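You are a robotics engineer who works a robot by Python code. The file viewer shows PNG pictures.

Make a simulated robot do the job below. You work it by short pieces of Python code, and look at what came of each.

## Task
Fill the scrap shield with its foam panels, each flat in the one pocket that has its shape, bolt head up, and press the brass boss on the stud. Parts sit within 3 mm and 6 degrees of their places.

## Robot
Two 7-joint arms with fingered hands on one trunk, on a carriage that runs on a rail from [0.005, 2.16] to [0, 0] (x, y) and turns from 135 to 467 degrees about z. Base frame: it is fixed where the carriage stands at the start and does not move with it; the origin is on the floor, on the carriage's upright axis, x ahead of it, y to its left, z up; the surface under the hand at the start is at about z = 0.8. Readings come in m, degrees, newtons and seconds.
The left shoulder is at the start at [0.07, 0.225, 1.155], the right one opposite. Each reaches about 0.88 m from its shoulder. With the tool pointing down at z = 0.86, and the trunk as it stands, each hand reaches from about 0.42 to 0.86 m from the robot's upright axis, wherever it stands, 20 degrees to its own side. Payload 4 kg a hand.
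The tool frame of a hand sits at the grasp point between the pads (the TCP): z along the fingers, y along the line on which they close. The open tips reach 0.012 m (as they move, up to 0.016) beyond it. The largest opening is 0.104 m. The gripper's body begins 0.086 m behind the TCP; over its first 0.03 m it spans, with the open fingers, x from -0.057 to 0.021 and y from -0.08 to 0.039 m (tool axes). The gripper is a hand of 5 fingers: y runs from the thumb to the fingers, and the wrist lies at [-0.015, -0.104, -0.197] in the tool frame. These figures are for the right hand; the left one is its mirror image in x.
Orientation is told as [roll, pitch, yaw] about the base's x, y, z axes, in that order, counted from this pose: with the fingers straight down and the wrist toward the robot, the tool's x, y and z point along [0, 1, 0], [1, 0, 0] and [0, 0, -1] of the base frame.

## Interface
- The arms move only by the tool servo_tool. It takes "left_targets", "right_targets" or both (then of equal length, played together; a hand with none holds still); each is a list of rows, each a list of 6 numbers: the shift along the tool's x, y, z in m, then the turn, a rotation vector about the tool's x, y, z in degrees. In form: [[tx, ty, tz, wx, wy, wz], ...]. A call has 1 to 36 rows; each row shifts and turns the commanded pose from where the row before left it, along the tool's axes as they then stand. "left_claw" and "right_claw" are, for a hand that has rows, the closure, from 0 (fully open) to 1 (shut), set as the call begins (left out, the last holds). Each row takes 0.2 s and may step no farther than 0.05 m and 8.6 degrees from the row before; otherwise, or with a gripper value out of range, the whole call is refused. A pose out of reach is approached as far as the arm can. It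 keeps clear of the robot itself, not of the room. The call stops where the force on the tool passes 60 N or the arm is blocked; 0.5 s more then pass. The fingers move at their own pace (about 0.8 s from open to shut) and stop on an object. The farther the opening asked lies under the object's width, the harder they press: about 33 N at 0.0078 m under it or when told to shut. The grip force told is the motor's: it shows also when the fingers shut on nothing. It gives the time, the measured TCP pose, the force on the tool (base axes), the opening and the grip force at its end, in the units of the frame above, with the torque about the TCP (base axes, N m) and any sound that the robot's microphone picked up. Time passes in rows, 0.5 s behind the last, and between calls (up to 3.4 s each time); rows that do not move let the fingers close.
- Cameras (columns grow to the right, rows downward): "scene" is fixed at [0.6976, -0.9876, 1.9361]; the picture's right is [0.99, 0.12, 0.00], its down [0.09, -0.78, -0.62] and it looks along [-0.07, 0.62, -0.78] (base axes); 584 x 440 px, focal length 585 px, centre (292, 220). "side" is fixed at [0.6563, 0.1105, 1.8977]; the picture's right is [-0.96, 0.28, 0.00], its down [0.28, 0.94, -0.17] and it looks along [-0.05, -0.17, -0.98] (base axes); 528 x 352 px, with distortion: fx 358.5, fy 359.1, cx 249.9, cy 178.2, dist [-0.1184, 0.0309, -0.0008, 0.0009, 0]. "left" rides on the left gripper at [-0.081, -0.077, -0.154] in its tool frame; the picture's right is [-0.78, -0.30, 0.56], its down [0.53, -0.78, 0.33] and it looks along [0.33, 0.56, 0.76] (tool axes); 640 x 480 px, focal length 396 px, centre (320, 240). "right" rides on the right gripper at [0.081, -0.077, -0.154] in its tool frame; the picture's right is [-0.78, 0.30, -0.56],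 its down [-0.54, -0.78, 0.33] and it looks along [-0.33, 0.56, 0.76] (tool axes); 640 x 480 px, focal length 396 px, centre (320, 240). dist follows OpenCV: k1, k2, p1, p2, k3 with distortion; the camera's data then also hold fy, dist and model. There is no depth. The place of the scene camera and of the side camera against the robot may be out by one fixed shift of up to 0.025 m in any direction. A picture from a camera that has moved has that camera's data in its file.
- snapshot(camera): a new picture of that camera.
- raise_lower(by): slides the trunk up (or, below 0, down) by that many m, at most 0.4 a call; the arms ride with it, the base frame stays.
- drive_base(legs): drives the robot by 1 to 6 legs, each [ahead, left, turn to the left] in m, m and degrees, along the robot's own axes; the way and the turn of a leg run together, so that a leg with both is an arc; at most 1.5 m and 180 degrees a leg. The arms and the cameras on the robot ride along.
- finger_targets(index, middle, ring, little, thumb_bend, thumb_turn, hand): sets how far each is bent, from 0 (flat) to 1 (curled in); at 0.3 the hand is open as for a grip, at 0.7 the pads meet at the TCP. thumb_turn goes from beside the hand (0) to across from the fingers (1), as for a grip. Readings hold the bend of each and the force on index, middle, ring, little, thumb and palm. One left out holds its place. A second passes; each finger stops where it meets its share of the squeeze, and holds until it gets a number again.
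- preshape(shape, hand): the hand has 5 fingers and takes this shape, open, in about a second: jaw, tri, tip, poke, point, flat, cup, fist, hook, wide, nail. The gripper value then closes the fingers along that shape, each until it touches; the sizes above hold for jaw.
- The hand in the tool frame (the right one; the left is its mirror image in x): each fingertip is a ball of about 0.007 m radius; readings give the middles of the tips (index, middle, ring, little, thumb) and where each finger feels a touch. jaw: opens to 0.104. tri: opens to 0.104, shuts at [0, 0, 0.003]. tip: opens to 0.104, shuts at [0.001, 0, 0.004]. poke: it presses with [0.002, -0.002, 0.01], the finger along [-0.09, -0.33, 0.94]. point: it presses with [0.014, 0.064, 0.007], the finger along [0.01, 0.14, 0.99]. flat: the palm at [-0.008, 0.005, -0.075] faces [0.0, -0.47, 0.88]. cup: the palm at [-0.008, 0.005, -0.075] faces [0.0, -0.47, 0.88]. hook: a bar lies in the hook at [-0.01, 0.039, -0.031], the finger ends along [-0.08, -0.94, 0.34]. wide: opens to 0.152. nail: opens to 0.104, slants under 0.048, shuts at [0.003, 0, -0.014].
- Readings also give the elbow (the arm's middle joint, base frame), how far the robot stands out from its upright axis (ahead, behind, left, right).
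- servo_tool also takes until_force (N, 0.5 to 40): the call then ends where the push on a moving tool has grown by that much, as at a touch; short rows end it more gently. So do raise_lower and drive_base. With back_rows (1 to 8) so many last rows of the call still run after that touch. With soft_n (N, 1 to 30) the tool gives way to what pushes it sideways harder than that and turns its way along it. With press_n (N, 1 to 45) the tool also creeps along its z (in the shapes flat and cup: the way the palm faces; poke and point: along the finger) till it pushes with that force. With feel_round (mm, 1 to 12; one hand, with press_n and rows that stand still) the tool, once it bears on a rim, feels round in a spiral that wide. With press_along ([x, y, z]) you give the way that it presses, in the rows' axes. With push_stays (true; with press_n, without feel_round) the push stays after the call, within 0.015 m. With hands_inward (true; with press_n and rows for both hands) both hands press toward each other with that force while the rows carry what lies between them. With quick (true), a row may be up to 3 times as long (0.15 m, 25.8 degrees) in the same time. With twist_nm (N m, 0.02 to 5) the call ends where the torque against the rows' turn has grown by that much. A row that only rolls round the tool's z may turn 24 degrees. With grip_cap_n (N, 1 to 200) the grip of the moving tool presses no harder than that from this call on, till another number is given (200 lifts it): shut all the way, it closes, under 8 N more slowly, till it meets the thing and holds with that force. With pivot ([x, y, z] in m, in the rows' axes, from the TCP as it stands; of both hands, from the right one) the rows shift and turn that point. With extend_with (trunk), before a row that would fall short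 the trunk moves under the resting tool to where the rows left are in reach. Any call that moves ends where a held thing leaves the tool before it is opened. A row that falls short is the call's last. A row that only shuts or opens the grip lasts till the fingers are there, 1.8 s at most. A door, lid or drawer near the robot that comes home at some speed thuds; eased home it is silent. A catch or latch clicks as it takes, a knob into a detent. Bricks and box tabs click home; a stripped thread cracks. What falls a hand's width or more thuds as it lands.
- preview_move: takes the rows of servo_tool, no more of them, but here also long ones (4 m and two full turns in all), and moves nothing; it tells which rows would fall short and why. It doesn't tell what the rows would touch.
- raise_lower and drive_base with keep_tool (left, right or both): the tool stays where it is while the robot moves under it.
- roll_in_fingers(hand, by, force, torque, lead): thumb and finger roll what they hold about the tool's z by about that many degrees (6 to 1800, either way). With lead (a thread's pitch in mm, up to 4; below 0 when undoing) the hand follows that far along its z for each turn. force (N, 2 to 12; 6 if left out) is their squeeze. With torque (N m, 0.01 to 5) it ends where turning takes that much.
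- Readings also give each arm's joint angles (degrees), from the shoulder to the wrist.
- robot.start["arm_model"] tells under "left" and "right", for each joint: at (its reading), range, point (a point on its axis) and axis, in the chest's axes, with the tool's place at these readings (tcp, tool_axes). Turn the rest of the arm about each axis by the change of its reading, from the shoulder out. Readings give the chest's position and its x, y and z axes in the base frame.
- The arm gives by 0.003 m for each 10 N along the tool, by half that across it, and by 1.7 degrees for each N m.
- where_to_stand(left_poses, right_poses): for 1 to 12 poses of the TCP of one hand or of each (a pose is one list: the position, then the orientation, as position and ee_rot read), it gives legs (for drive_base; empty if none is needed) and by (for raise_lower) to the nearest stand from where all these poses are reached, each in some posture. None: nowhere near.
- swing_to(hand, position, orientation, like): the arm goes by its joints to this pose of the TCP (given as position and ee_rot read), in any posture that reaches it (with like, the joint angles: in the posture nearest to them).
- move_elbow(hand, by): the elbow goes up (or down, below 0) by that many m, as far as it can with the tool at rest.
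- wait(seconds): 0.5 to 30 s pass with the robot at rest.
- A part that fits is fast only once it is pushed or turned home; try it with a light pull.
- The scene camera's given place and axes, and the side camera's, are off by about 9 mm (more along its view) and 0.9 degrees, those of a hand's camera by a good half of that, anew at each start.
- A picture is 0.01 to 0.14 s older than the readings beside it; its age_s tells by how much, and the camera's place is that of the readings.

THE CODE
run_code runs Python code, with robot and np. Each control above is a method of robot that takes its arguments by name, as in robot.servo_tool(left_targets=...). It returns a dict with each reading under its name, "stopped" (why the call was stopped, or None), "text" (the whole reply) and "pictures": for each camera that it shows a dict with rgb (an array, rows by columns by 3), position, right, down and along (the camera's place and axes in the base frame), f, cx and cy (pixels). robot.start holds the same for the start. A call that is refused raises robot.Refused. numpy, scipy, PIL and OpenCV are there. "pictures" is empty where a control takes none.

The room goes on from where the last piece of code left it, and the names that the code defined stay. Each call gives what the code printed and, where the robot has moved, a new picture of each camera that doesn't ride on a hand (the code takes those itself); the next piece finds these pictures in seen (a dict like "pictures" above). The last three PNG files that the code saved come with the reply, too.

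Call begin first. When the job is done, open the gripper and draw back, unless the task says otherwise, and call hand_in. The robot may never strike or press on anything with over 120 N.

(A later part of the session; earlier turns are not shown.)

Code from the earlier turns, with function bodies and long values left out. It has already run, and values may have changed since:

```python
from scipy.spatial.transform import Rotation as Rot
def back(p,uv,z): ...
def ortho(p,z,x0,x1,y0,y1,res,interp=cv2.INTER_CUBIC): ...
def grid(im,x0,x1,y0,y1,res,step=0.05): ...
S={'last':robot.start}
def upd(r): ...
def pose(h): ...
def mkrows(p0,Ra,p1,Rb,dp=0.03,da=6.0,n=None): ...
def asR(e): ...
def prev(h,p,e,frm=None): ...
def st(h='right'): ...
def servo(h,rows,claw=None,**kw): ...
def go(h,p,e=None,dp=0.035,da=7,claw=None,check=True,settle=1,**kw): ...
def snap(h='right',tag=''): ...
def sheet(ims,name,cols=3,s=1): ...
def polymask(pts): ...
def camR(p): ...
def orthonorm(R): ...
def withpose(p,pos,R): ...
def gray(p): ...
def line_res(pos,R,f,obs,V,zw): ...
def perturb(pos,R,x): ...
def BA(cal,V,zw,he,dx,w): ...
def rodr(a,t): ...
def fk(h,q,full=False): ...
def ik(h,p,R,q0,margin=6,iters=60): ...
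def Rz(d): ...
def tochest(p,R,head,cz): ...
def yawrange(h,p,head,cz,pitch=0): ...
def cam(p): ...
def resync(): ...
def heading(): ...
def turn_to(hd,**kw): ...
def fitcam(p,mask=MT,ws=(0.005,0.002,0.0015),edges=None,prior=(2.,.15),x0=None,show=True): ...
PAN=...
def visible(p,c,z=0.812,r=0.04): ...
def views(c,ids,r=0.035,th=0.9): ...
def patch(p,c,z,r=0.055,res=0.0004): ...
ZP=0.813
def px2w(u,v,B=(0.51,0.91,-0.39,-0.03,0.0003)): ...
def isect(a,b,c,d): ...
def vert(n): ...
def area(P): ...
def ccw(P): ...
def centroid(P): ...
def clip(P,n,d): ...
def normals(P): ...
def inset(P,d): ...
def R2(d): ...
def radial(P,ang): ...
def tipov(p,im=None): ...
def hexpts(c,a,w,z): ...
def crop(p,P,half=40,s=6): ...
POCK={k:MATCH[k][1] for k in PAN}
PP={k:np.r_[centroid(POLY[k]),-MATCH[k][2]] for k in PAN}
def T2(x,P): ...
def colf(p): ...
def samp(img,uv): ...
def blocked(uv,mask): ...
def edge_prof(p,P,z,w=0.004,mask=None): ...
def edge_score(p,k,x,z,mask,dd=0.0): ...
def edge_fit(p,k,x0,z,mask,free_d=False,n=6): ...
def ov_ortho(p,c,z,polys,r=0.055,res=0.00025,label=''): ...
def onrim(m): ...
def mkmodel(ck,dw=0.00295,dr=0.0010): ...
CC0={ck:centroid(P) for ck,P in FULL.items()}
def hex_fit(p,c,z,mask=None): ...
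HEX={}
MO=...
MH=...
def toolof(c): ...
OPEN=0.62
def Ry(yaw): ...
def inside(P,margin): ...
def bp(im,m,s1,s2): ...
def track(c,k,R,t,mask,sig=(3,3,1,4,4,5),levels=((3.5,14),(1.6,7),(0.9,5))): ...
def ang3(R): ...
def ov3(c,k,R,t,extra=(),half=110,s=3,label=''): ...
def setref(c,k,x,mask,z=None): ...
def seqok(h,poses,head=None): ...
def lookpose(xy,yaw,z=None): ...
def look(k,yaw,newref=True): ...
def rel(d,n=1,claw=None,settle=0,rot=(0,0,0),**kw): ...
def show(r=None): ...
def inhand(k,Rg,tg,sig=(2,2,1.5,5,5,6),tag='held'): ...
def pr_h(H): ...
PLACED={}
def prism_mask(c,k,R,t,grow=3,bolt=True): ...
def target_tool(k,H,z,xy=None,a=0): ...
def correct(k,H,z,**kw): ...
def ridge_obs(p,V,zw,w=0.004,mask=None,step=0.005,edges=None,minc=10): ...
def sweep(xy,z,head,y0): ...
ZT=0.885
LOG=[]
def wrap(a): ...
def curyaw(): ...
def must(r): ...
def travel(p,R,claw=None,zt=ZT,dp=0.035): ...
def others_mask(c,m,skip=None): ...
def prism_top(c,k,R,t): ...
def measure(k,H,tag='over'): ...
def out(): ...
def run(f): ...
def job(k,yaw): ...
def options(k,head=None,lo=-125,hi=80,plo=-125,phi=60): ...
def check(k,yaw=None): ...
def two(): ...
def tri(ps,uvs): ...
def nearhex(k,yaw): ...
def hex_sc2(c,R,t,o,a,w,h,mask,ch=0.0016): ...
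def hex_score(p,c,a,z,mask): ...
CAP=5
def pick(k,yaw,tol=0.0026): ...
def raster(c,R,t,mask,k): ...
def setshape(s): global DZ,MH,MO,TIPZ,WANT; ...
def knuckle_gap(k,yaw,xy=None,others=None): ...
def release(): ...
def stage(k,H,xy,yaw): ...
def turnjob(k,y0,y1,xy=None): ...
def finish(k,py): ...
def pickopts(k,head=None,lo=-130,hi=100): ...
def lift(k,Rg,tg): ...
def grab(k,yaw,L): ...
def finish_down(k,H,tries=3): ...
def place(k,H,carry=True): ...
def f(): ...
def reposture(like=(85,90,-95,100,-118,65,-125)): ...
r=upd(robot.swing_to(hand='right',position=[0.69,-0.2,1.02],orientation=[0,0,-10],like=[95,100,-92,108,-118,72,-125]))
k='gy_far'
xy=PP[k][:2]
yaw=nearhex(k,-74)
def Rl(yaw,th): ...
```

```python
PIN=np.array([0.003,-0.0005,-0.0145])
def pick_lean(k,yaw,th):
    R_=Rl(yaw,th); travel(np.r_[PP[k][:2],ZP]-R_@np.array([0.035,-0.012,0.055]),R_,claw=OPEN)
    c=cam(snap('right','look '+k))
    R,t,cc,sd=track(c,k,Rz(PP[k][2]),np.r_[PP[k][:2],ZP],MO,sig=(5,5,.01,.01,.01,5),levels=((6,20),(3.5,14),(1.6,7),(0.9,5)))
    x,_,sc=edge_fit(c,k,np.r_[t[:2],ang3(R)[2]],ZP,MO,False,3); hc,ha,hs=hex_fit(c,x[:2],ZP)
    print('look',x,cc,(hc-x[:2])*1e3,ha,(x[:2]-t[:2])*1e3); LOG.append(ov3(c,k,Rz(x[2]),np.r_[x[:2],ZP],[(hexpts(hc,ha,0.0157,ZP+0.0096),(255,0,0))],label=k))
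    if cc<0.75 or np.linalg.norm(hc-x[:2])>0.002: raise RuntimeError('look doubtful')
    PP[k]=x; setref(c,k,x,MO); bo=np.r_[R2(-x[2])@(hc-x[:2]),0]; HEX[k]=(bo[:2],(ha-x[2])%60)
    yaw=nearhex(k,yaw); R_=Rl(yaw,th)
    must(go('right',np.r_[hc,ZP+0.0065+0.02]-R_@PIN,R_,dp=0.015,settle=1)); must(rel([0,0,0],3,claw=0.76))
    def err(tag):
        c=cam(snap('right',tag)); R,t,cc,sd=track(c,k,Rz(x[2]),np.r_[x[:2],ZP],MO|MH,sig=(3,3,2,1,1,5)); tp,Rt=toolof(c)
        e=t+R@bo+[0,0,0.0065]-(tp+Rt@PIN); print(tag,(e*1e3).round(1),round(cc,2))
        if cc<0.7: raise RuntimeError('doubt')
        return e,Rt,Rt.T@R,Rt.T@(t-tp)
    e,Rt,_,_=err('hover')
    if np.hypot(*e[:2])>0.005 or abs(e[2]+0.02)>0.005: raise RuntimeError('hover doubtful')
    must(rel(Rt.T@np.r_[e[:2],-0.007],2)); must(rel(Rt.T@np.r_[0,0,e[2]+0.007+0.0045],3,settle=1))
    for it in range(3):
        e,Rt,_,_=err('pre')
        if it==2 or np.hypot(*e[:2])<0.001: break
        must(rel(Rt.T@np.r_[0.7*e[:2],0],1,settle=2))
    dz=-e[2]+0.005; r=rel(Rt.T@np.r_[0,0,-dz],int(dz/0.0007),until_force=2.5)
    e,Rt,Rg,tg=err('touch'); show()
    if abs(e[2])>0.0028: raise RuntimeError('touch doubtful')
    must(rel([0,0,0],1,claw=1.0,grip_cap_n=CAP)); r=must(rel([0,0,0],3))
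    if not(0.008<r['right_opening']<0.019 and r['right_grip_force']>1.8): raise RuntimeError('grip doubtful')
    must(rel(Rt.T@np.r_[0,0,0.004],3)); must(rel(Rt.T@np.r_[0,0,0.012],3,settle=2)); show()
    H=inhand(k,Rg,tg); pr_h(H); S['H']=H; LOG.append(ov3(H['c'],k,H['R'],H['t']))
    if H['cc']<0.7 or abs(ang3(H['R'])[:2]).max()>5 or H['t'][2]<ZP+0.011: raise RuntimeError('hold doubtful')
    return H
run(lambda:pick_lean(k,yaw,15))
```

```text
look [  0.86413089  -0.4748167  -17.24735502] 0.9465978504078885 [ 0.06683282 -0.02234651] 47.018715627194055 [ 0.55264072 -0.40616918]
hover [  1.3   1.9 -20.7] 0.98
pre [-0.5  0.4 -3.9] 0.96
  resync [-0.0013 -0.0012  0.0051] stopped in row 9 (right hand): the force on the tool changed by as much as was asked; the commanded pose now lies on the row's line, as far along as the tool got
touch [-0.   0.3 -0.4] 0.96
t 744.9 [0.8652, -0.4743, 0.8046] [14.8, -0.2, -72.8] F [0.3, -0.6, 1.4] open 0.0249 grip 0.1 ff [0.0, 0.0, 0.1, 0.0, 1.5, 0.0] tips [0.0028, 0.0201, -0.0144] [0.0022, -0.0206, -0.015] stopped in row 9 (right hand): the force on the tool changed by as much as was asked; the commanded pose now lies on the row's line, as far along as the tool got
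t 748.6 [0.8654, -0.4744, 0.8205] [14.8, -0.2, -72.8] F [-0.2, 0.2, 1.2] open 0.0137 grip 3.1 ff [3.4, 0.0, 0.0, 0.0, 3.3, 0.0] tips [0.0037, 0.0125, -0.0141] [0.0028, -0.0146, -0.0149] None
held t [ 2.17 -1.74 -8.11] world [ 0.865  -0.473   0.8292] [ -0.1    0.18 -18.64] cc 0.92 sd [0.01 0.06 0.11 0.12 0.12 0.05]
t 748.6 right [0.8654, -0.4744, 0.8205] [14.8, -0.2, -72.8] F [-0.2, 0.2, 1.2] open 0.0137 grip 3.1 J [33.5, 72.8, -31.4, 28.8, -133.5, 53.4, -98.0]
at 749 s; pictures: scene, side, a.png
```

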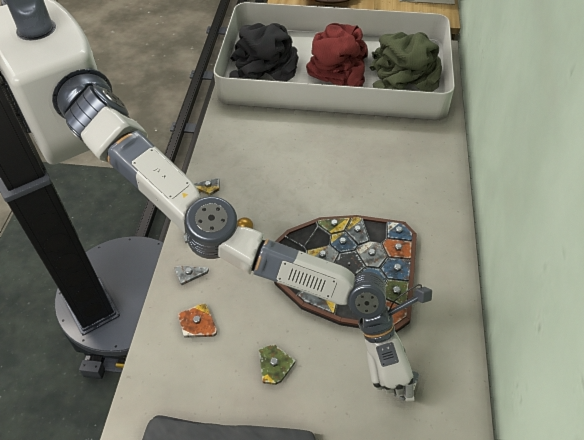

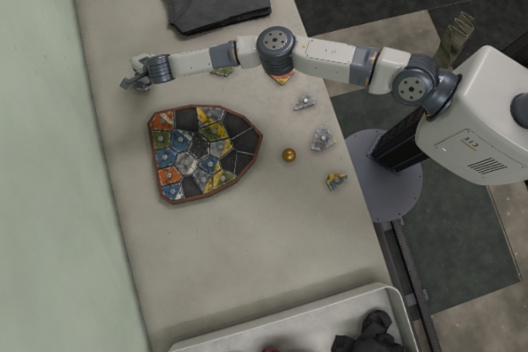

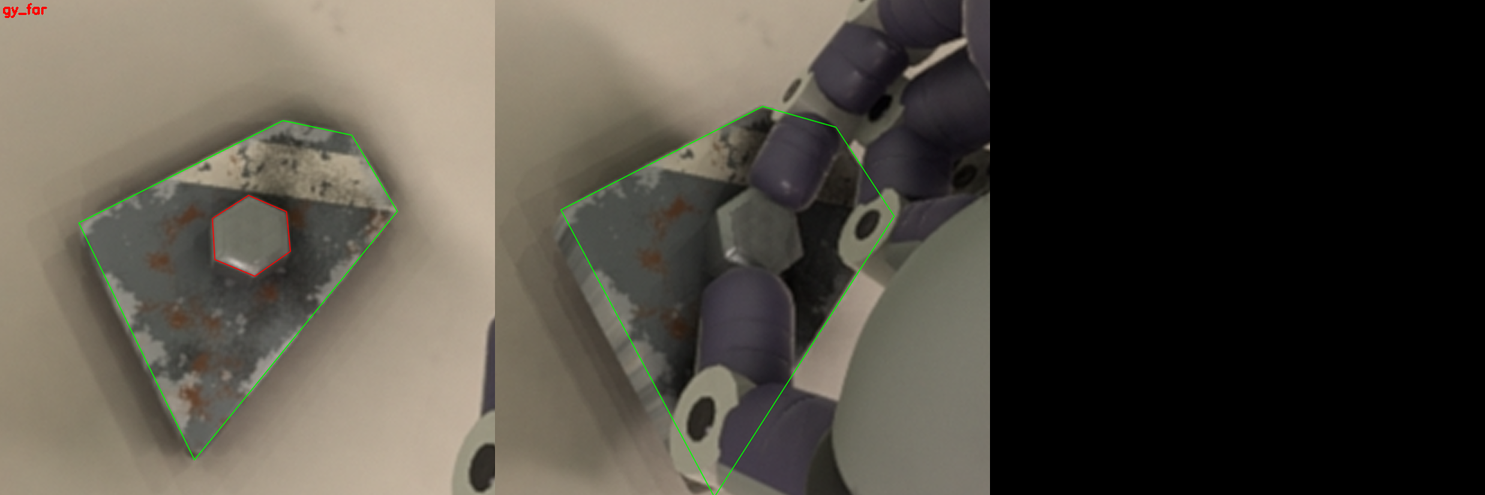

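```python
def f():
    stage(k,S['H'],(0.735,-0.45),-54); finish(k,-57)
run(f)
```

```text
held t [ 2.47 -1.94 -7.98] world [ 0.7371 -0.4499  0.8248] [0.63 0.77 2.16] cc 0.96 sd [0.02 0.05 0.11 0.1  0.11 0.04]
  resync [ 0.0014 -0.0011  0.008 ] stopped in row 12 (right hand): the force on the tool changed by as much as was asked; the commanded pose now lies on the row's line, as far along as the tool got
held t [ 2.73 -1.85 -8.39] world [ 0.7358 -0.45    0.8138] [0.23 0.42 1.87] cc 0.96 sd [0.02 0.06 0.12 0.11 0.11 0.04]
staged gy_far [ 0.736 -0.45   1.87 ] hex 6.1
look gy_far moved [1.1 0.5] 0.2 cc 0.99 | edge-tex [0.1 0.3 0.3] 5.96 | hex-edge [ 0.1 -0.2] hexang 5.9 was 6.3
edges [-0.2, 0.1, -0.0, 0.2, 0.1]
hover [ 1.7  0.  12.3] 0.98
pre [ 2.9  0.5 -4.3] 0.95
  resync [0.0015 0.0013 0.0025] stopped in row 11 (right hand): the force on the tool changed by as much as was asked; the commanded pose now lies on the row's line, as far along as the tool got
touch [ 2.2  0.6 -8.2] [-0.2 -0.2  2.4] 0.96 True
t 774.0 [0.7353, -0.4505, 0.8211] [0.2, -0.1, -53.6] F [-0.1, 0.5, -0.4] open 0.0126 grip 4.9 ff [4.6, 0.1, 0.0, 0.0, 4.5, 0.0] tips [0.0031, 0.0129, -0.0134] [0.0033, -0.0155, -0.015] None
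held t [ 3.02 -1.98 -8.4 ] world [ 0.737  -0.4496  0.8281] [1.17 1.36 1.69] cc 0.94 sd [0.02 0.12 0.15 0.12 0.12 0.06]
knuckle gap (22.6, 'orange_sm') yaw [  0.6  -1.8 -55.5]
cam fit 242 (3, 3, 0.12889398994386542) dpos [-0.6  0.1 -0.1] drot [ 0.    0.02 -0.01]
   over off pocket mm [ 1.27 -1.53] z 0.8447 ang [-1.58 -0.76 -0.43] cc 0.92 tg [ 3.2 -1.9 -8.6]
numpy/_core/fromnumeric.py:3860: RuntimeWarning: Mean of empty slice.
  return _methods._mean(a, axis=axis, dtype=dtype,
numpy/_core/_methods.py:144: RuntimeWarning: invalid value encountered in scalar divide
  ret = ret.dtype.type(ret / rcount)
cam fit 243 (0, 0, nan) dpos [0. 0. 0.] drot [0. 0. 0.]
   over off pocket mm [1.46 1.07] z 0.8395 ang [ 0.2  -0.01  0.08] cc 0.93 tg [ 3.3 -2.  -8.8]
cam fit 244 (13, 13, 0.35976623094186294) dpos [ 0.1 -0.7 -0.8] drot [-0.   -0.01  0.01]
   over off pocket mm [-1.33 -0.84] z 0.8395 ang [-0.25 -0.14  0.09] cc 0.93 tg [ 3.2 -1.9 -8.7]
cam fit 245 (10, 10, 0.09338561194491123) dpos [ 0.  -0.3 -0.3] drot [-0.   -0.    0.01]
   over off pocket mm [-0.25  0.02] z 0.8402 ang [0.29 0.03 0.21] cc 0.93 tg [ 3.2 -1.9 -8.7]
  resync [ 0.0025 -0.0005  0.0072] stopped in row 18 (right hand): the force on the tool changed by as much as was asked; the commanded pose now lies on the row's line, as far along as the tool got
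cam fit 246 (0, 0, nan) dpos [0. 0. 0.] drot [0. 0. 0.]
   down off pocket mm [-0.35 -0.18] z 0.8249 ang [ 0.06 -0.12 -0.15] cc 0.93 tg [ 3.4 -1.9 -8.8]
cam fit 247 (27, 27, 0.02210494218953744) dpos [-0.9 -0.4  0.2] drot [-0.02  0.04 -0.  ]
CHECK gy_far [0.68 0.29 0.14] [-0.08 -0.04  0.38] 0.99
t 790.1 right [0.7722, -0.1195, 0.8883] [0.2, -0.1, -55.4] F [0.3, -0.3, -0.1] open 0.0404 grip 0.1 J [-49.4, 134.8, 2.2, 85.4, -88.8, 57.9, -56.9]
at 790 s; pictures: scene, side, a.png
```

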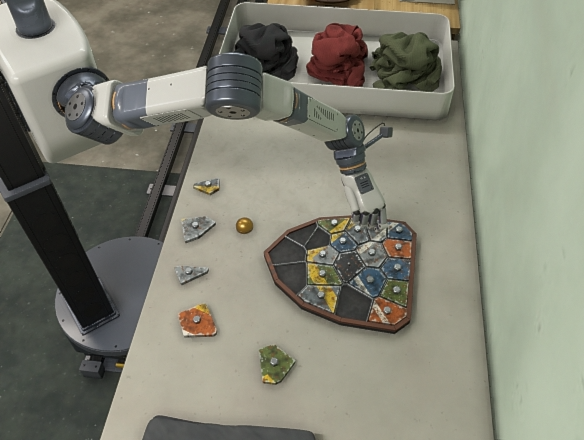

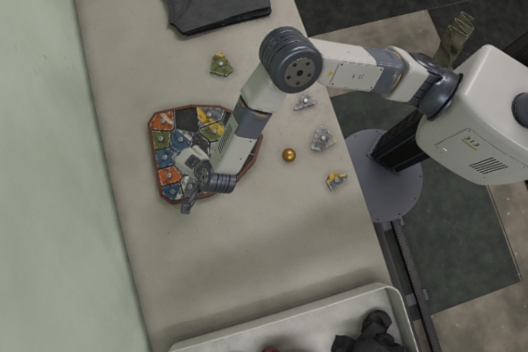

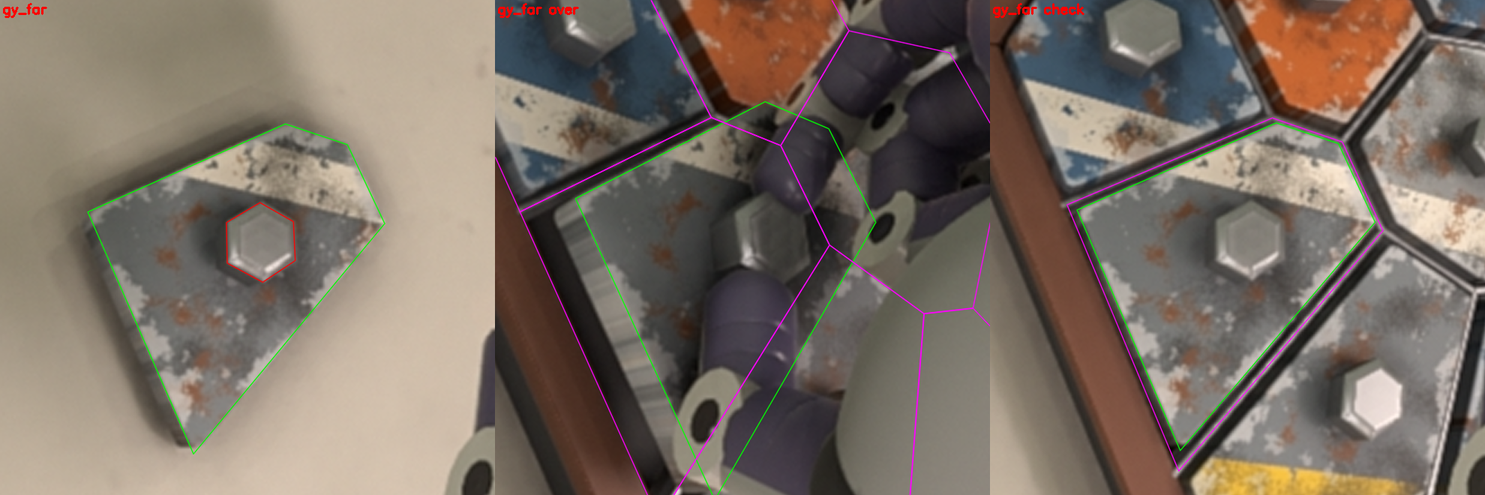

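```python
go('right',[0.72,-0.08,1.02],Ry(-30)); st()
r=upd(robot.swing_to(hand='right',position=[0.66,0.10,1.03],orientation=[0,0,15],like=[95,65,-92,108,-118,80,-110])); resync(); st(); print(r['right_elbow'],r['stopped'])
turn_to(5); st(); st('left')
def pickopts(k,head=None,lo=-130,hi=100,dz=0):
    ha=(HEX[k][1]+PP[k][2])%60; xy=PP[k][:2]; res=[]; o=np.array([0,0,dz])
    for yaw in np.arange(ha-180,180,60):
        if not lo<=yaw<=hi: continue
        t=seqok('right',[(np.r_[lookpose(xy,yaw)[:2],ZT]-o,Ry(yaw)),(lookpose(xy,yaw)-o,Ry(yaw)),(np.r_[xy,0.803]-o,Ry(yaw)),(np.r_[xy,ZT+DZ]-o,Ry(yaw))],head)
        if t.startswith('every'): res.append(round(float(yaw)))
    return res
for k in PAN:
    if k in PLACED: continue
    print(k,POCK[k],PP[k][:2].round(3),'rot',round(wrap(-PP[k][2])),'place yaw',[(round(y),knuckle_gap(k,y)[0]) for y in HEX[k][1]+np.array([-120,-60,0])],{dz:pickopts(k,None,dz=dz) for dz in (0,0.08,0.14)})
```

```text
t 791.8 right [0.7195, -0.0802, 1.0194] [-0.3, 0.2, -29.8] F [-0.1, 0.2, 0.3] open 0.0404 grip 0.1 J [-18.7, 131.7, -1.6, 105.1, -95.3, 62.6, -76.9]
t 796.4 right [0.6597, 0.1003, 1.029] [0.1, -0.3, 14.9] F [-0.3, -0.3, 0.0] open 0.0408 grip 0.1 J [95.6, 66.7, -85.2, 110.1, -119.1, 85.0, -111.2]
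[0.5121, -0.2557, 1.177] None
base [0.0037, 0.0003, 6.3] [-0.0003, 0.0009, 1.1612] None
t 798.6 right [0.5993, -0.2895, 1.0302] [0.1, -0.2, -19.4] F [0.1, -0.1, 0.1] open 0.0408 grip 0.1 J [95.5, 66.7, -85.1, 110.1, -119.1, 84.9, -111.2]
t 798.6 left [0.4767, 0.416, 1.1967] [0.0, 0.1, 6.4] F [-0.1, 0.8, 0.6] open 0.1037 grip 0.0 J [78.6, 55.2, -27.7, 102.6, 67.7, -112.9, 28.4]
green_big B2 [ 0.599 -0.459] rot 89 place yaw [(-93, 65.5), (-33, 39.2), (27, 38.0)] {0: [-122, -62, -2], 0.08: [-122, -62, -2], 0.14: [-122, -62, -2]}
orange_big R1 [ 0.416 -0.38 ] rot 142 place yaw [(-102, 11.4), (-42, 25.4), (18, 18.3)] {0: [-124, -64, -4], 0.08: [-124, -64, -4], 0.14: [-124, -64, -4]}
grey_thin B1 [ 0.369 -0.257] rot 30 place yaw [(-108, 41.8), (-48, 28.5), (12, 30.2)] {0: [42], 0.08: [-78, 42], 0.14: [-78, 42]}
grey_big B3 [ 0.354 -0.123] rot -97 place yaw [(-71, 43.0), (-11, 19.1), (49, 30.8)] {0: [-94], 0.08: [-94, -34], 0.14: [-94, -34]}
gy_near M4 [0.358 0.016] rot 44 place yaw [(-86, -1.3), (-26, 11.2), (34, 10.9)] {0: [-130, -70, -10, 50], 0.08: [-130, -70, -10, 50], 0.14: [-130, -70, -10]}
at 799 s; pictures: scene, side
```

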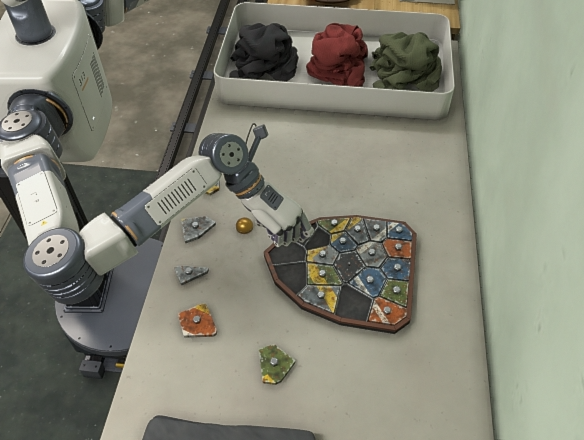

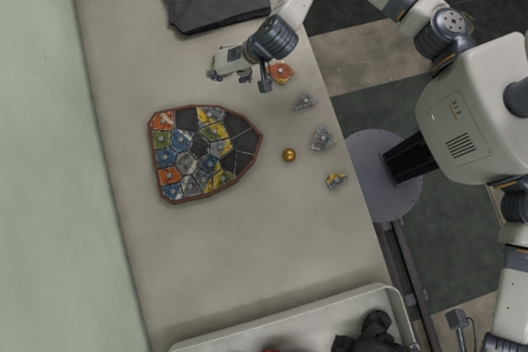

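```python
must(go('right',[0.56,-0.2,0.92],Ry(-10)))
print(options('gy_near'),options('green_big'))
run(lambda:finish('gy_near',34))
```

```text
[(-70, -26, 'OK'), (-10, 34, 'OK')] [(-122, -33, 'OK'), (-62, 27, 'OK')]
look gy_near moved [-1.5  0.9] 0.0 cc 0.96 | edge-tex [-0.4 -0.  -0. ] 6.51 | hex-edge [ 0.2 -0.1] hexang 51.4 was 50.5
edges [0.5, -0.0, -0.2, -0.0, -0.1]
hover [ 3.9 -2.7 11.1] 0.99
pre [ 2.2 -0.5 -1.7] 0.98
  resync [ 0.0023 -0.002   0.004 ] stopped in row 15 (right hand): the force on the tool changed by as much as was asked; the commanded pose now lies on the row's line, as far along as the tool got
touch [ 2.1 -1.3 -9.2] [ -0.    0.1 -43.6] 0.99 True
t 816.4 [0.356, 0.0137, 0.8208] [0.4, -0.2, -8.8] F [0.6, 0.1, -0.3] open 0.0135 grip 5.2 ff [5.4, 0.1, 0.0, 0.0, 5.4, 0.1] tips [0.0018, 0.013, -0.0135] [0.0025, -0.0152, -0.0148] None
held t [ 2.91 -2.59 -9.85] world [0.3549 0.0176 0.8295] [ -1.01   1.33 -44.69] cc 0.97 sd [0.06 0.06 0.11 0.09 0.1  0.06]
knuckle gap (10.2, 'green_far') yaw [ 0.3 -1.7 35.8]
cam fit 253 (36, 36, 0.028250862152188846) dpos [-0.8 -0.3 -0.4] drot [-0.02  0.03  0.01]
   over off pocket mm [0.06 2.44] z 0.8431 ang [-0.14  0.53  0.13] cc 0.96 tg [ 3.  -2.6 -9.7]
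cam fit 254 (36, 36, 0.20579876748913653) dpos [-0.6  0.7 -0.7] drot [0.01 0.03 0.  ]
   over off pocket mm [0.7  0.28] z 0.8393 ang [-0.12 -0.08  0.19] cc 0.96 tg [ 3.  -2.6 -9.6]
  resync [0.0012 0.0015 0.0045] stopped in row 18 (right hand): the force on the tool changed by as much as was asked; the commanded pose now lies on the row's line, as far along as the tool got
cam fit 255 (16, 16, 0.14226718076208697) dpos [-1.   0.1 -0.6] drot [ 0.01  0.03 -0.02]
   down off pocket mm [ 0.38 -0.35] z 0.8249 ang [0.2  0.44 0.26] cc 0.95 tg [ 3.1 -2.6 -9.9]
cam fit 256 (59, 59, 0.03740393779689978) dpos [-1.4  0.3 -0.2] drot [0.01 0.06 0.06]
CHECK gy_near [ 0.33 -0.19  0.8 ] [ 0.25 -0.14  0.14] 0.99
t 830.3 right [0.69, -0.1582, 0.8905] [0.1, -0.2, 35.7] F [0.0, -0.9, 0.4] open 0.0398 grip 0.1 J [100.4, 44.6, -118.2, 82.2, -84.1, 33.5, -172.4]
at 830 s; pictures: scene, side, a.png
```

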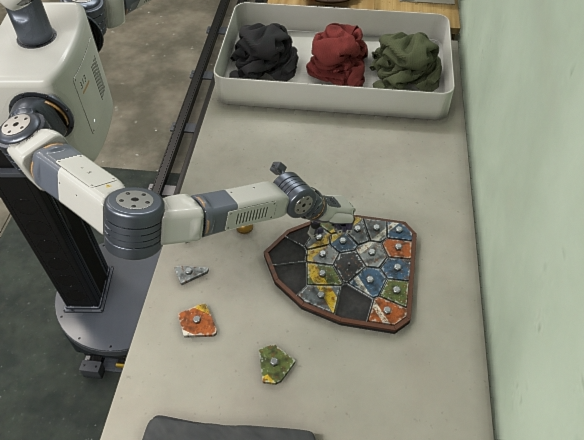

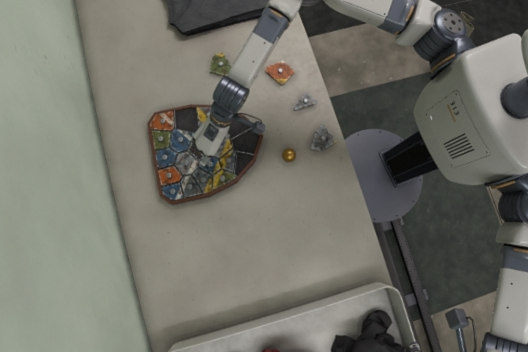

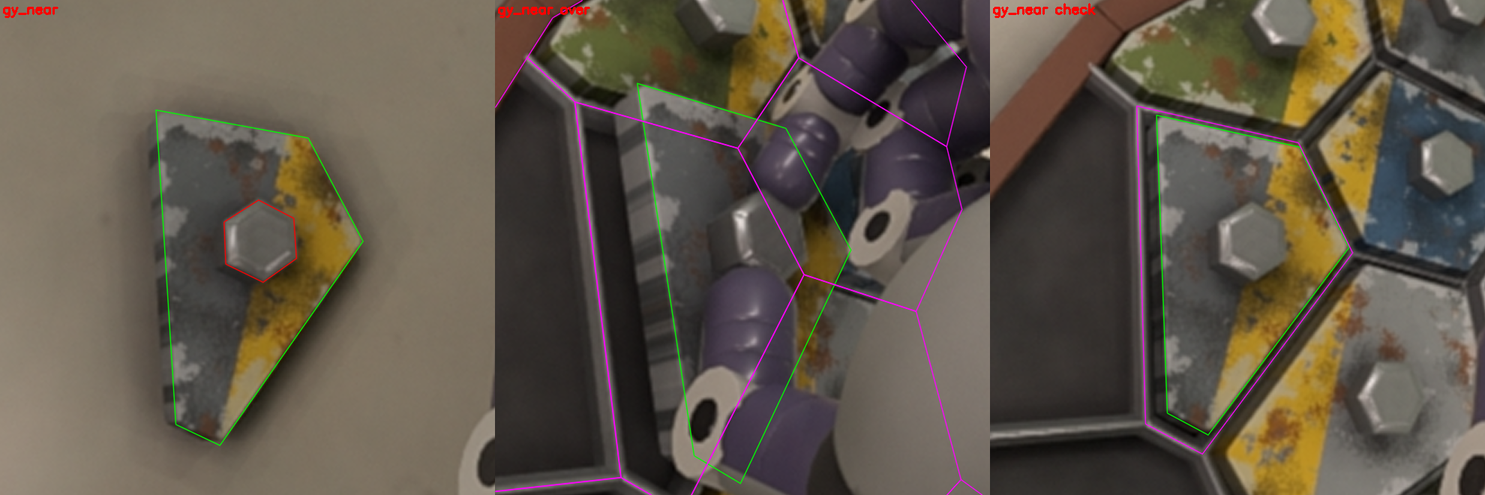

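```python
must(go('right',[0.62,-0.28,0.90],Ry(-15)))
run(lambda:finish('green_big',27))
```

```text
look green_big moved [-1.4  0.8] -0.0 cc 0.98 | edge-tex [ 0.2 -0.  -0.2] 5.4 | hex-edge [ 0. -0.] hexang 57.3 was 57.8
edges [-0.0, 0.2, -0.0, 0.1, -0.0, 0.2]
hover [ 4.9  1.2 12.6] 0.95
pre [ 1.3 -1.6 -3.9] 0.93
pre [ 2.2 -1.3 -4.2] 0.93
  resync [-0.0001  0.0005  0.003 ] stopped in row 9 (right hand): the force on the tool changed by as much as was asked; the commanded pose now lies on the row's line, as far along as the tool got
touch [ 2.  -1.7 -8.4] [  0.1  -0.  -89.4] 0.93 True
t 847.3 [0.5984, -0.4603, 0.8199] [0.2, 0.1, -62.3] F [1.0, 0.5, 0.2] open 0.0136 grip 5.3 ff [4.4, 0.1, 0.0, 0.0, 4.5, 0.0] tips [0.003, 0.0122, -0.0141] [0.0032, -0.0148, -0.0148] None
held t [ 2.59 -1.87 -8.65] world [ 0.5996 -0.4588  0.8287] [ -0.56  -0.21 -88.53] cc 0.91 sd [0.01 0.06 0.08 0.07 0.07 0.04]
knuckle gap (31.3, 'gy_near') yaw [ 0.8 -0.1 26.2]
cam fit 263 (25, 25, 0.009627404010523227) dpos [0.1 0.5 0. ] drot [0.02 0.   0.03]
   over off pocket mm [ 0.79 -1.27] z 0.8441 ang [-0.98  1.99  3.79] cc 0.93 tg [ 1.9 -2.  -9.2]
cam fit 264 (25, 24, 0.17761382633350817) dpos [-0.1 -0.5 -0.6] drot [-0.02  0.03  0.01]
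   over off pocket mm [0.6  0.91] z 0.8396 ang [ 0.77 -1.71 -2.36] cc 0.93 tg [ 2.4 -2.  -8.4]
cam fit 265 (22, 22, 0.20395443248968764) dpos [-0.5 -0.3 -0.7] drot [-0.01  0.04 -0.02]
   over off pocket mm [-0.66 -0.73] z 0.8402 ang [-0.12  0.25  0.2 ] cc 0.94 tg [ 2.4 -2.  -8.4]
cam fit 266 (25, 25, 0.17614947999949557) dpos [-0.6 -0.6 -0.9] drot [-0.03  0.05 -0.03]
   over off pocket mm [1.24 0.29] z 0.8383 ang [-0.    0.21  0.18] cc 0.94 tg [ 2.4 -2.  -8.4]
  resync [0.0004 0.0006 0.0036] stopped in row 17 (right hand): the force on the tool changed by as much as was asked; the commanded pose now lies on the row's line, as far along as the tool got
cam fit 267 (25, 24, 0.1650318670081511) dpos [-0.7 -0.1 -1.1] drot [-0.01  0.06  0.02]
   down off pocket mm [0.85 0.79] z 0.8242 ang [-0.07  0.13  0.35] cc 0.94 tg [ 2.4 -2.  -8.9]
cam fit 268 (64, 58, 0.22705987237399916) dpos [-0.5 -0.5 -0.7] drot [-0.01  0.03  0.04]
CHECK green_big [-0.03  0.63  1.1 ] [ 0.05 -0.02  0.4 ] 0.99
t 863.2 right [0.6168, -0.2072, 0.8917] [-0.1, -0.3, 24.4] F [0.9, -0.5, 0.0] open 0.0407 grip 0.0 J [103.8, 59.2, -119.9, 103.5, -110.5, 38.5, -141.9]
at 863 s; pictures: scene, side, a.png
```

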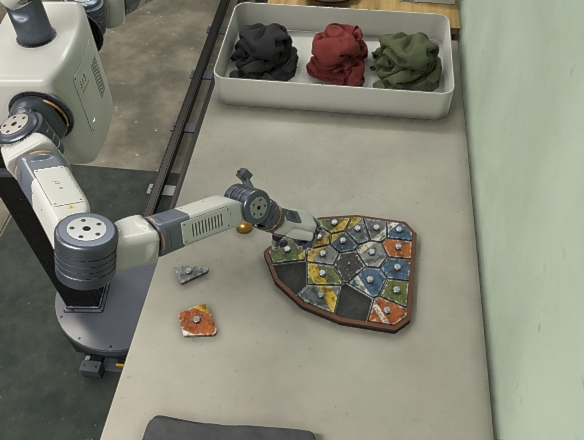

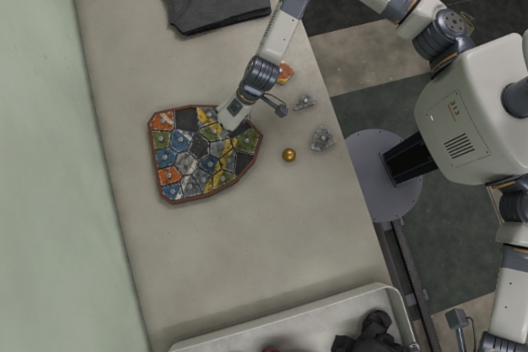

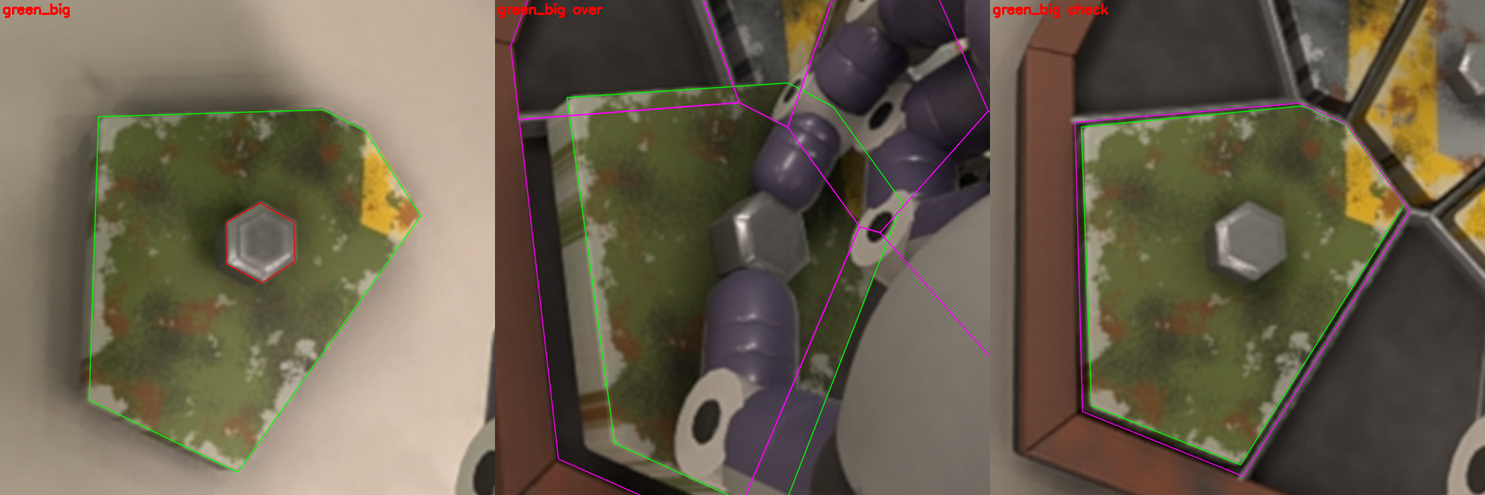

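```python
k='orange_big'; sx=(0.52,-0.40)
must(go('right',[0.55,-0.30,0.90],Ry(-20)))
print(seqok('right',[(np.r_[PP[k][:2],0.803],Ry(-64)),([*sx,0.867],Ry(10)),([*sx,0.803],Ry(10)),([*sx,0.88],Ry(-110)),([*sx,0.803],Ry(-110)),(np.r_[CC0['R1'],0.867],Ry(-42)),(np.r_[CC0['R1'],0.813],Ry(-42))]))
def f():
    turnjob(k,-64,12,sx); finish(k,-42)
run(f)
```

```text
every row is in reach
look orange_big moved [-0.3 -0.3] -0.1 cc 0.98 | edge-tex [ 0.   0.1 -0. ] 5.16 | hex-edge [ 0.1 -0.3] hexang 55.9 was 56.3
edges [None, 0.1, -0.0, -0.0, -0.0, 0.2, None]
hover [ 1.9 -2.  12.1] 0.98
pre [ 2.3 -0.9 -2.3] 0.97
  resync [0.0029 0.0001 0.0047] stopped in row 13 (right hand): the force on the tool changed by as much as was asked; the commanded pose now lies on the row's line, as far along as the tool got
touch [ 1.6 -1.  -8.4] [ 1.000e-01  2.000e-01 -1.422e+02] 0.97 True
t 880.3 [0.4153, -0.3813, 0.8189] [0.2, 0.0, -64.2] F [0.5, -0.3, -0.7] open 0.0126 grip 4.7 ff [5.3, 0.1, 0.0, 0.0, 5.6, 0.1] tips [0.0045, 0.0121, -0.0145] [0.0027, -0.0159, -0.015] None
held t [ 2.58 -2.97 -8.55] world [ 0.4151 -0.378   0.8287] [  -1.1     0.22 -140.72] cc 0.96 sd [0.01 0.04 0.06 0.05 0.04 0.02]
held t [ 2.61 -2.96 -8.39] world [ 0.5173 -0.4004  0.8228] [ -0.23   0.12 -64.28] cc 0.96 sd [0.04 0.02 0.05 0.04 0.05 0.02]
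  resync [-0.0005  0.0007  0.0072] stopped in row 10 (right hand): the force on the tool changed by as much as was asked; the commanded pose now lies on the row's line, as far along as the tool got
held t [ 1.54 -3.45 -8.57] world [ 0.5192 -0.4001  0.8135] [-5.00e-02  4.00e-02 -6.12e+01] cc 0.96 sd [0.04 0.02 0.05 0.04 0.05 0.02]
staged orange_big [  0.519  -0.4   -61.2  ] hex 16.8
look orange_big moved [0.4 1.5] -0.4 cc 0.97 | edge-tex [0.5 0.3 0.1] 5.82 | hex-edge [-0.3  0.1] hexang 15.5 was 16.4
edges [None, -0.1, -0.8, -0.1, -0.1, -0.0, None]
hover [ 4.1 -0.9 11. ] 0.97
pre [ 2.1  0.1 -2.7] 0.94
  resync [-0.0005  0.0008  0.0017] stopped in row 13 (right hand): the force on the tool changed by as much as was asked; the commanded pose now lies on the row's line, as far along as the tool got
touch [ 1.8 -1.2 -9.2] [  0.4   0.1 -61.9] 0.95 True
t 909.3 [0.518, -0.3992, 0.8193] [0.1, -0.1, -104.1] F [-0.2, 0.6, 0.3] open 0.0134 grip 3.4 ff [3.1, 0.1, 0.0, 0.0, 3.1, 0.1] tips [0.0028, 0.0125, -0.0138] [0.0024, -0.0166, -0.0147] None
held t [ 3.4  -3.23 -8.79] world [ 0.5231 -0.398   0.8284] [ -0.46   0.15 -60.4 ] cc 0.93 sd [0.03 0.02 0.05 0.06 0.05 0.03]
knuckle gap (27.0, 'gy_mid') yaw [  0.6   0.1 -43.8]
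cam fit 281 (36, 31, 0.2714098651323056) dpos [ 1.9 -1.2 -0.9] drot [-0.03 -0.04  0.06]
   over off pocket mm [ 1.8  -2.23] z 0.845 ang [ 0.91  0.78 -0.41] cc 0.95 tg [ 3.5 -3.2 -8.6]
cam fit 282 (32, 27, 0.2821900445223433) dpos [ 1.9 -0.2 -1.6] drot [ 0.02 -0.03  0.06]
   over off pocket mm [-0.57 -0.05] z 0.84 ang [-0.09  0.12  0.12] cc 0.95 tg [ 3.5 -3.2 -8.6]
  resync [ 0.0003 -0.002   0.0067] stopped in row 20 (right hand): the force on the tool changed by as much as was asked; the commanded pose now lies on the row's line, as far along as the tool got
cam fit 283 (27, 23, 0.4129324665802001) dpos [ 1.1 -0.5 -1.5] drot [ 0.01 -0.    0.06]
   down off pocket mm [-0.2  -0.08] z 0.825 ang [-0.1  -0.02  0.29] cc 0.95 tg [ 3.8 -3.2 -8.9]
cam fit 284 (51, 50, 0.1061015865518023) dpos [ 0.6 -0.1 -0.4] drot [-0.   -0.01  0.06]
CHECK orange_big [-0.76  0.07  1.26] [-0.14  0.17  0.35] 0.98
t 923.8 right [0.7383, -0.3356, 0.8895] [-0.1, 0.3, -43.4] F [1.6, -0.3, 0.3] open 0.04 grip 0.0 J [86.2, 45.5, -96.9, 69.1, -126.2, 72.2, -97.4]
at 924 s; pictures: scene, side, a.png
```

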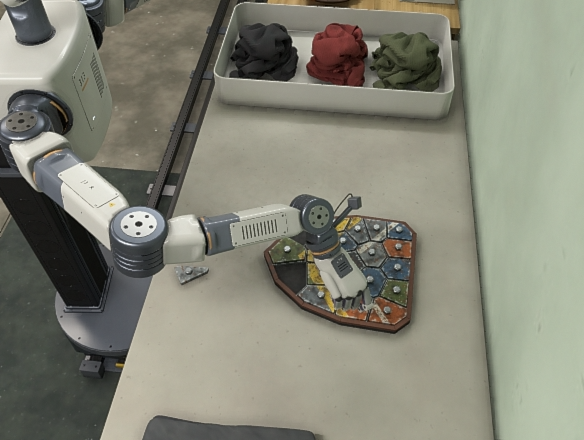

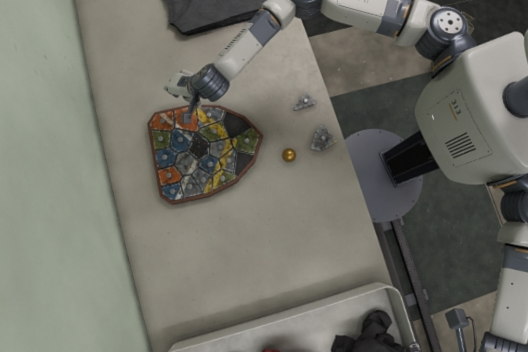

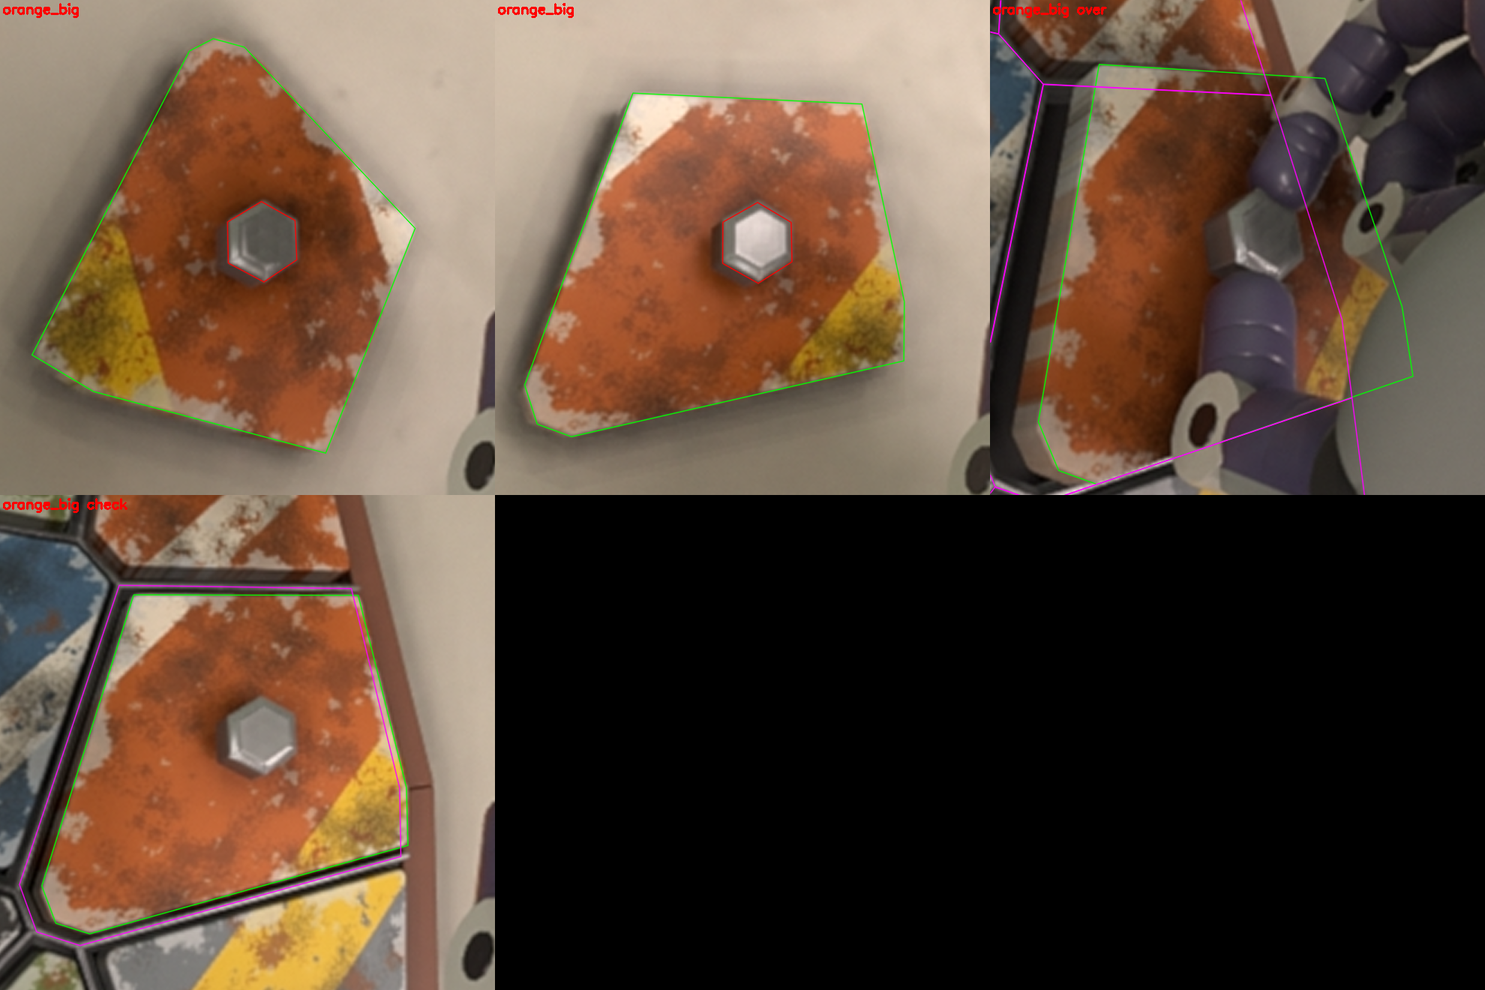

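```python
must(go('right',[0.58,-0.26,0.90],Ry(-30)))
r=upd(robot.raise_lower(by=0.09)); resync(); print(r['chest position'],r['stopped']); st()
must(go('right',[0.52,-0.26,0.92],Ry(-45)))
print(options('grey_thin'),knuckle_gap('grey_thin',-48),pickopts('grey_big'))
run(lambda:finish('grey_thin',-48))
```

```text
[0.0017, 0.0011, 1.2506] None
t 927.3 right [0.5793, -0.2595, 0.9887] [-0.1, 0.1, -30.5] F [1.3, -0.4, 0.1] open 0.04 grip 0.1 J [88.1, 61.2, -99.2, 114.2, -132.6, 82.6, -84.0]
[(-78, -48, 'OK'), (-18, 12, ' row 2, 3, 4, 5 (row 2: joint 5 at its end (1 is at the should')] (2.0, 'gy_near') [-94, -34]
look grey_thin moved [-0.8  0.5] 0.0 cc 0.97 | edge-tex [-0.   0.1 -0.1] 5.24 | hex-edge [-0.4 -0.1] hexang 42.6 was 42.5
edges [-0.1, -0.1, -0.0, -0.2, -0.1]
hover [ 2.4 -3.2 14.4] 0.99
pre [ 2.9 -0.1 -2.9] 0.97
  resync [ 0.0006 -0.0006  0.0063] stopped in row 13 (right hand): the force on the tool changed by as much as was asked; the commanded pose now lies on the row's line, as far along as the tool got
touch [ 4.   0.2 -8.2] [  0.    0.1 -30.1] 0.97 True
t 942.9 [0.3643, -0.2548, 0.8207] [0.0, 0.3, -77.2] F [-0.4, -0.5, 0.1] open 0.0125 grip 2.8 ff [2.8, 0.0, 0.0, 0.1, 2.8, 0.0] tips [0.0039, 0.0126, -0.0143] [0.0016, -0.0163, -0.0152] None
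held t [ 4.57 -2.   -7.92] world [ 0.368  -0.2536  0.8284] [ -0.29   0.17 -27.35] cc 0.94 sd [0.04 0.08 0.12 0.14 0.09 0.05]
knuckle gap (3.1, 'gy_near') yaw [  0.4   0.3 -49.9]
cam fit 290 (11, 11, 0.02895963635836261) dpos [-1.1 -1.  -0.2] drot [-0.02  0.04 -0.04]
   over off pocket mm [-1.42  1.06] z 0.8424 ang [ 1.94  1.58 -0.68] cc 0.95 tg [ 5.1 -2.3 -7.6]
cam fit 291 (22, 22, 0.3030647872629036) dpos [-0.6 -0.4 -0.8] drot [ 0.01  0.03 -0.05]
   over off pocket mm [-0.2  -0.88] z 0.8406 ang [-0.03  0.25 -0.19] cc 0.95 tg [ 5.1 -2.3 -7.5]
cam fit 292 (13, 12, 0.2719488810459589) dpos [-0.7 -1.  -0.2] drot [-0.02  0.02 -0.04]
   over off pocket mm [-0.57  0.9 ] z 0.8395 ang [ 0.05 -0.07 -0.27] cc 0.95 tg [ 5.1 -2.3 -7.5]
cam fit 293 (18, 18, 0.02755978523456087) dpos [-0.3 -0.1 -0.3] drot [ 0.    0.01 -0.01]
   over off pocket mm [ 1.51 -1.28] z 0.839 ang [ 0.09 -0.22  0.31] cc 0.95 tg [ 5.1 -2.3 -7.5]
  resync [-0.0002  0.002   0.0046] stopped in row 18 (right hand): the force on the tool changed by as much as was asked; the commanded pose now lies on the row's line, as far along as the tool got
cam fit 294 (16, 16, 0.024394509363492297) dpos [-0.8 -0.9 -0.1] drot [-0.02  0.02 -0.03]
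   down off pocket mm [-0.3   0.01] z 0.8243 ang [-0.28 -0.2   0.13] cc 0.96 tg [ 5.1 -2.2 -7.8]
  resync [-0.0039 -0.0029 -0.0031] None
cam fit 295 (6, 6, 0.2714285755917909) dpos [-1.  -0.1 -0.4] drot [ 0.    0.05 -0.02]
CHECK grey_thin [ 0.49  0.6  -0.12] [ 0.04 -0.17  0.35] 0.99
t 959.0 right [0.5982, -0.1557, 0.8869] [-0.3, 0.0, -48.7] F [-0.3, 0.6, -0.5] open 0.0403 grip 0.1 J [82.5, 34.2, -108.1, 95.4, -130.6, 89.0, -54.9]
at 959 s; pictures: scene, side, a.png
```

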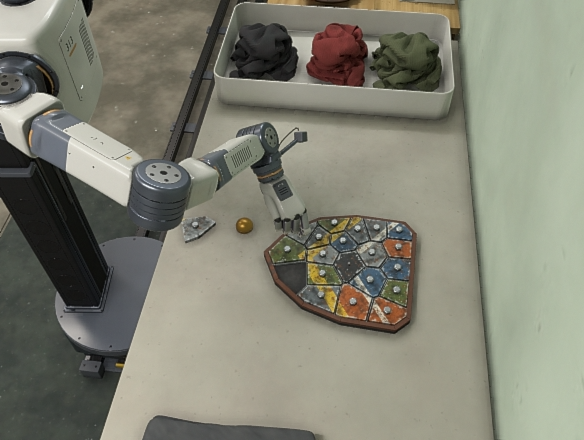

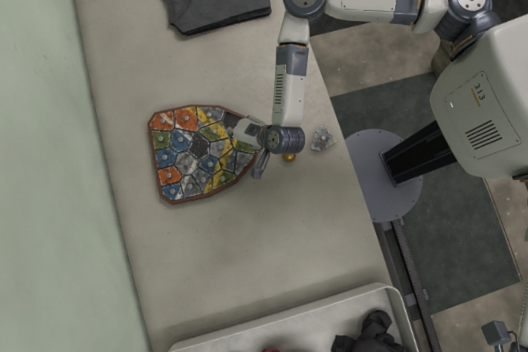

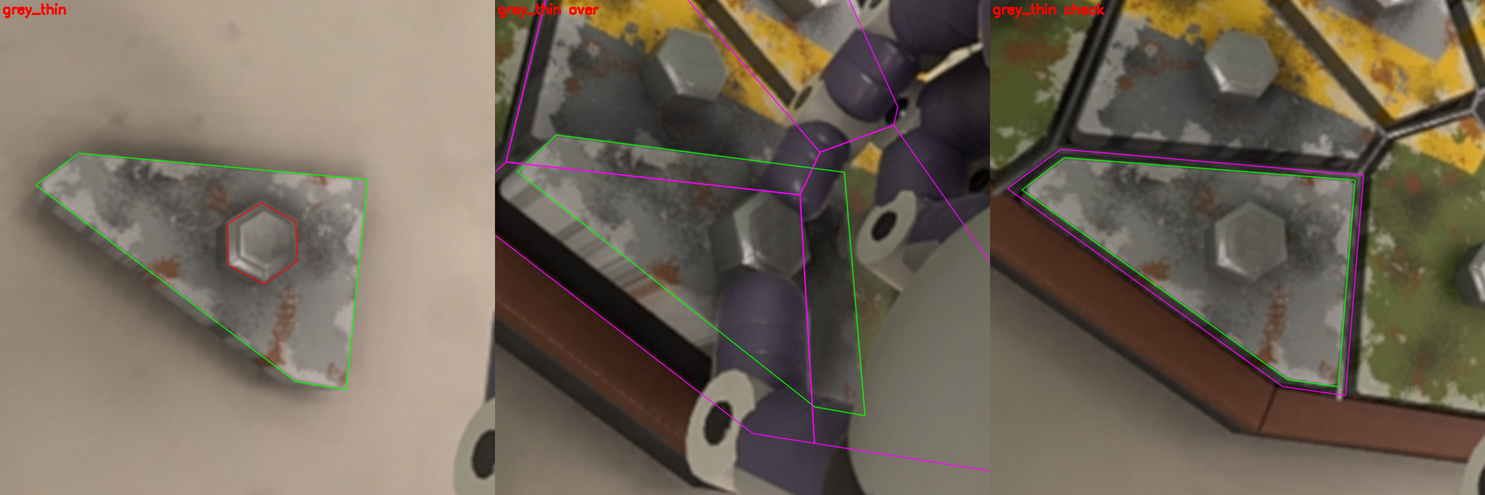

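```python
k='grey_big'; sx=(0.47,-0.33)
print(seqok('right',[(lookpose(PP[k][:2],-34),Ry(-34)),(np.r_[PP[k][:2],0.803],Ry(-34)),([*sx,0.867],Ry(-95)),([*sx,0.803],Ry(-95)),([*sx,0.88],Ry(25)),([*sx,0.803],Ry(25)),(np.r_[CC0['B3'],0.867],Ry(-11)),(np.r_[CC0['B3'],0.813],Ry(-11))]))
def f():
    turnjob(k,-34,-95,sx); finish(k,-11)
run(f)
```

```text
every row is in reach
look grey_big moved [-0.1  2.2] 0.0 cc 0.97 | edge-tex [-0.1  0.5 -0.4] 5.28 | hex-edge [ 0.  -0.5] hexang 24.4 was 25.6
edges [-0.1, 0.1, -1.3, None, -0.0, 0.1]
hover [-0.8 -3.  15.1] 0.98
pre [ 2.8 -0.3 -3.9] 0.88
  resync [0.0025 0.0004 0.0048] stopped in row 11 (right hand): the force on the tool changed by as much as was asked; the commanded pose now lies on the row's line, as far along as the tool got
touch [ 3.1 -0.6 -8.3] [-0.   0.1 96. ] 0.87 True
t 973.1 [0.3529, -0.1238, 0.8196] [0.1, -0.2, -35.4] F [-0.7, -0.2, -0.6] open 0.0128 grip 3.7 ff [2.8, 0.0, 0.0, 0.0, 2.8, 0.0] tips [0.0025, 0.013, -0.0131] [0.0013, -0.0157, -0.0148] None
held t [ 4.16 -3.02 -7.91] world [ 0.3526 -0.1196  0.8272] [ 1.69 -0.5  94.99] cc 0.79 sd [0.02 0.05 0.07 0.06 0.06 0.03]
held t [ 4.53 -2.95 -7.97] world [ 0.4703 -0.3301  0.8235] [-1.76  0.35 36.44] cc 0.69 sd [0.04 0.05 0.08 0.08 0.07 0.04]
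!!! lost
t 978.2 [0.4664, -0.332, 0.8168] [0.9, -1.7, -95.0] F [0.1, 0.0, 0.3] open 0.0134 grip 3.2 ff [3.3, 0.0, 0.0, 0.1, 3.2, 0.0] tips [0.0045, 0.0129, -0.0145] [0.0013, -0.0157, -0.0148] None
t 978.2 right [0.4664, -0.332, 0.8168] [0.9, -1.7, -95.0] F [0.1, 0.0, 0.3] open 0.0134 grip 3.2 J [73.7, 53.9, -113.4, 104.3, -124.3, 94.6, -16.6]
at 978 s; pictures: scene, side, a.png
```

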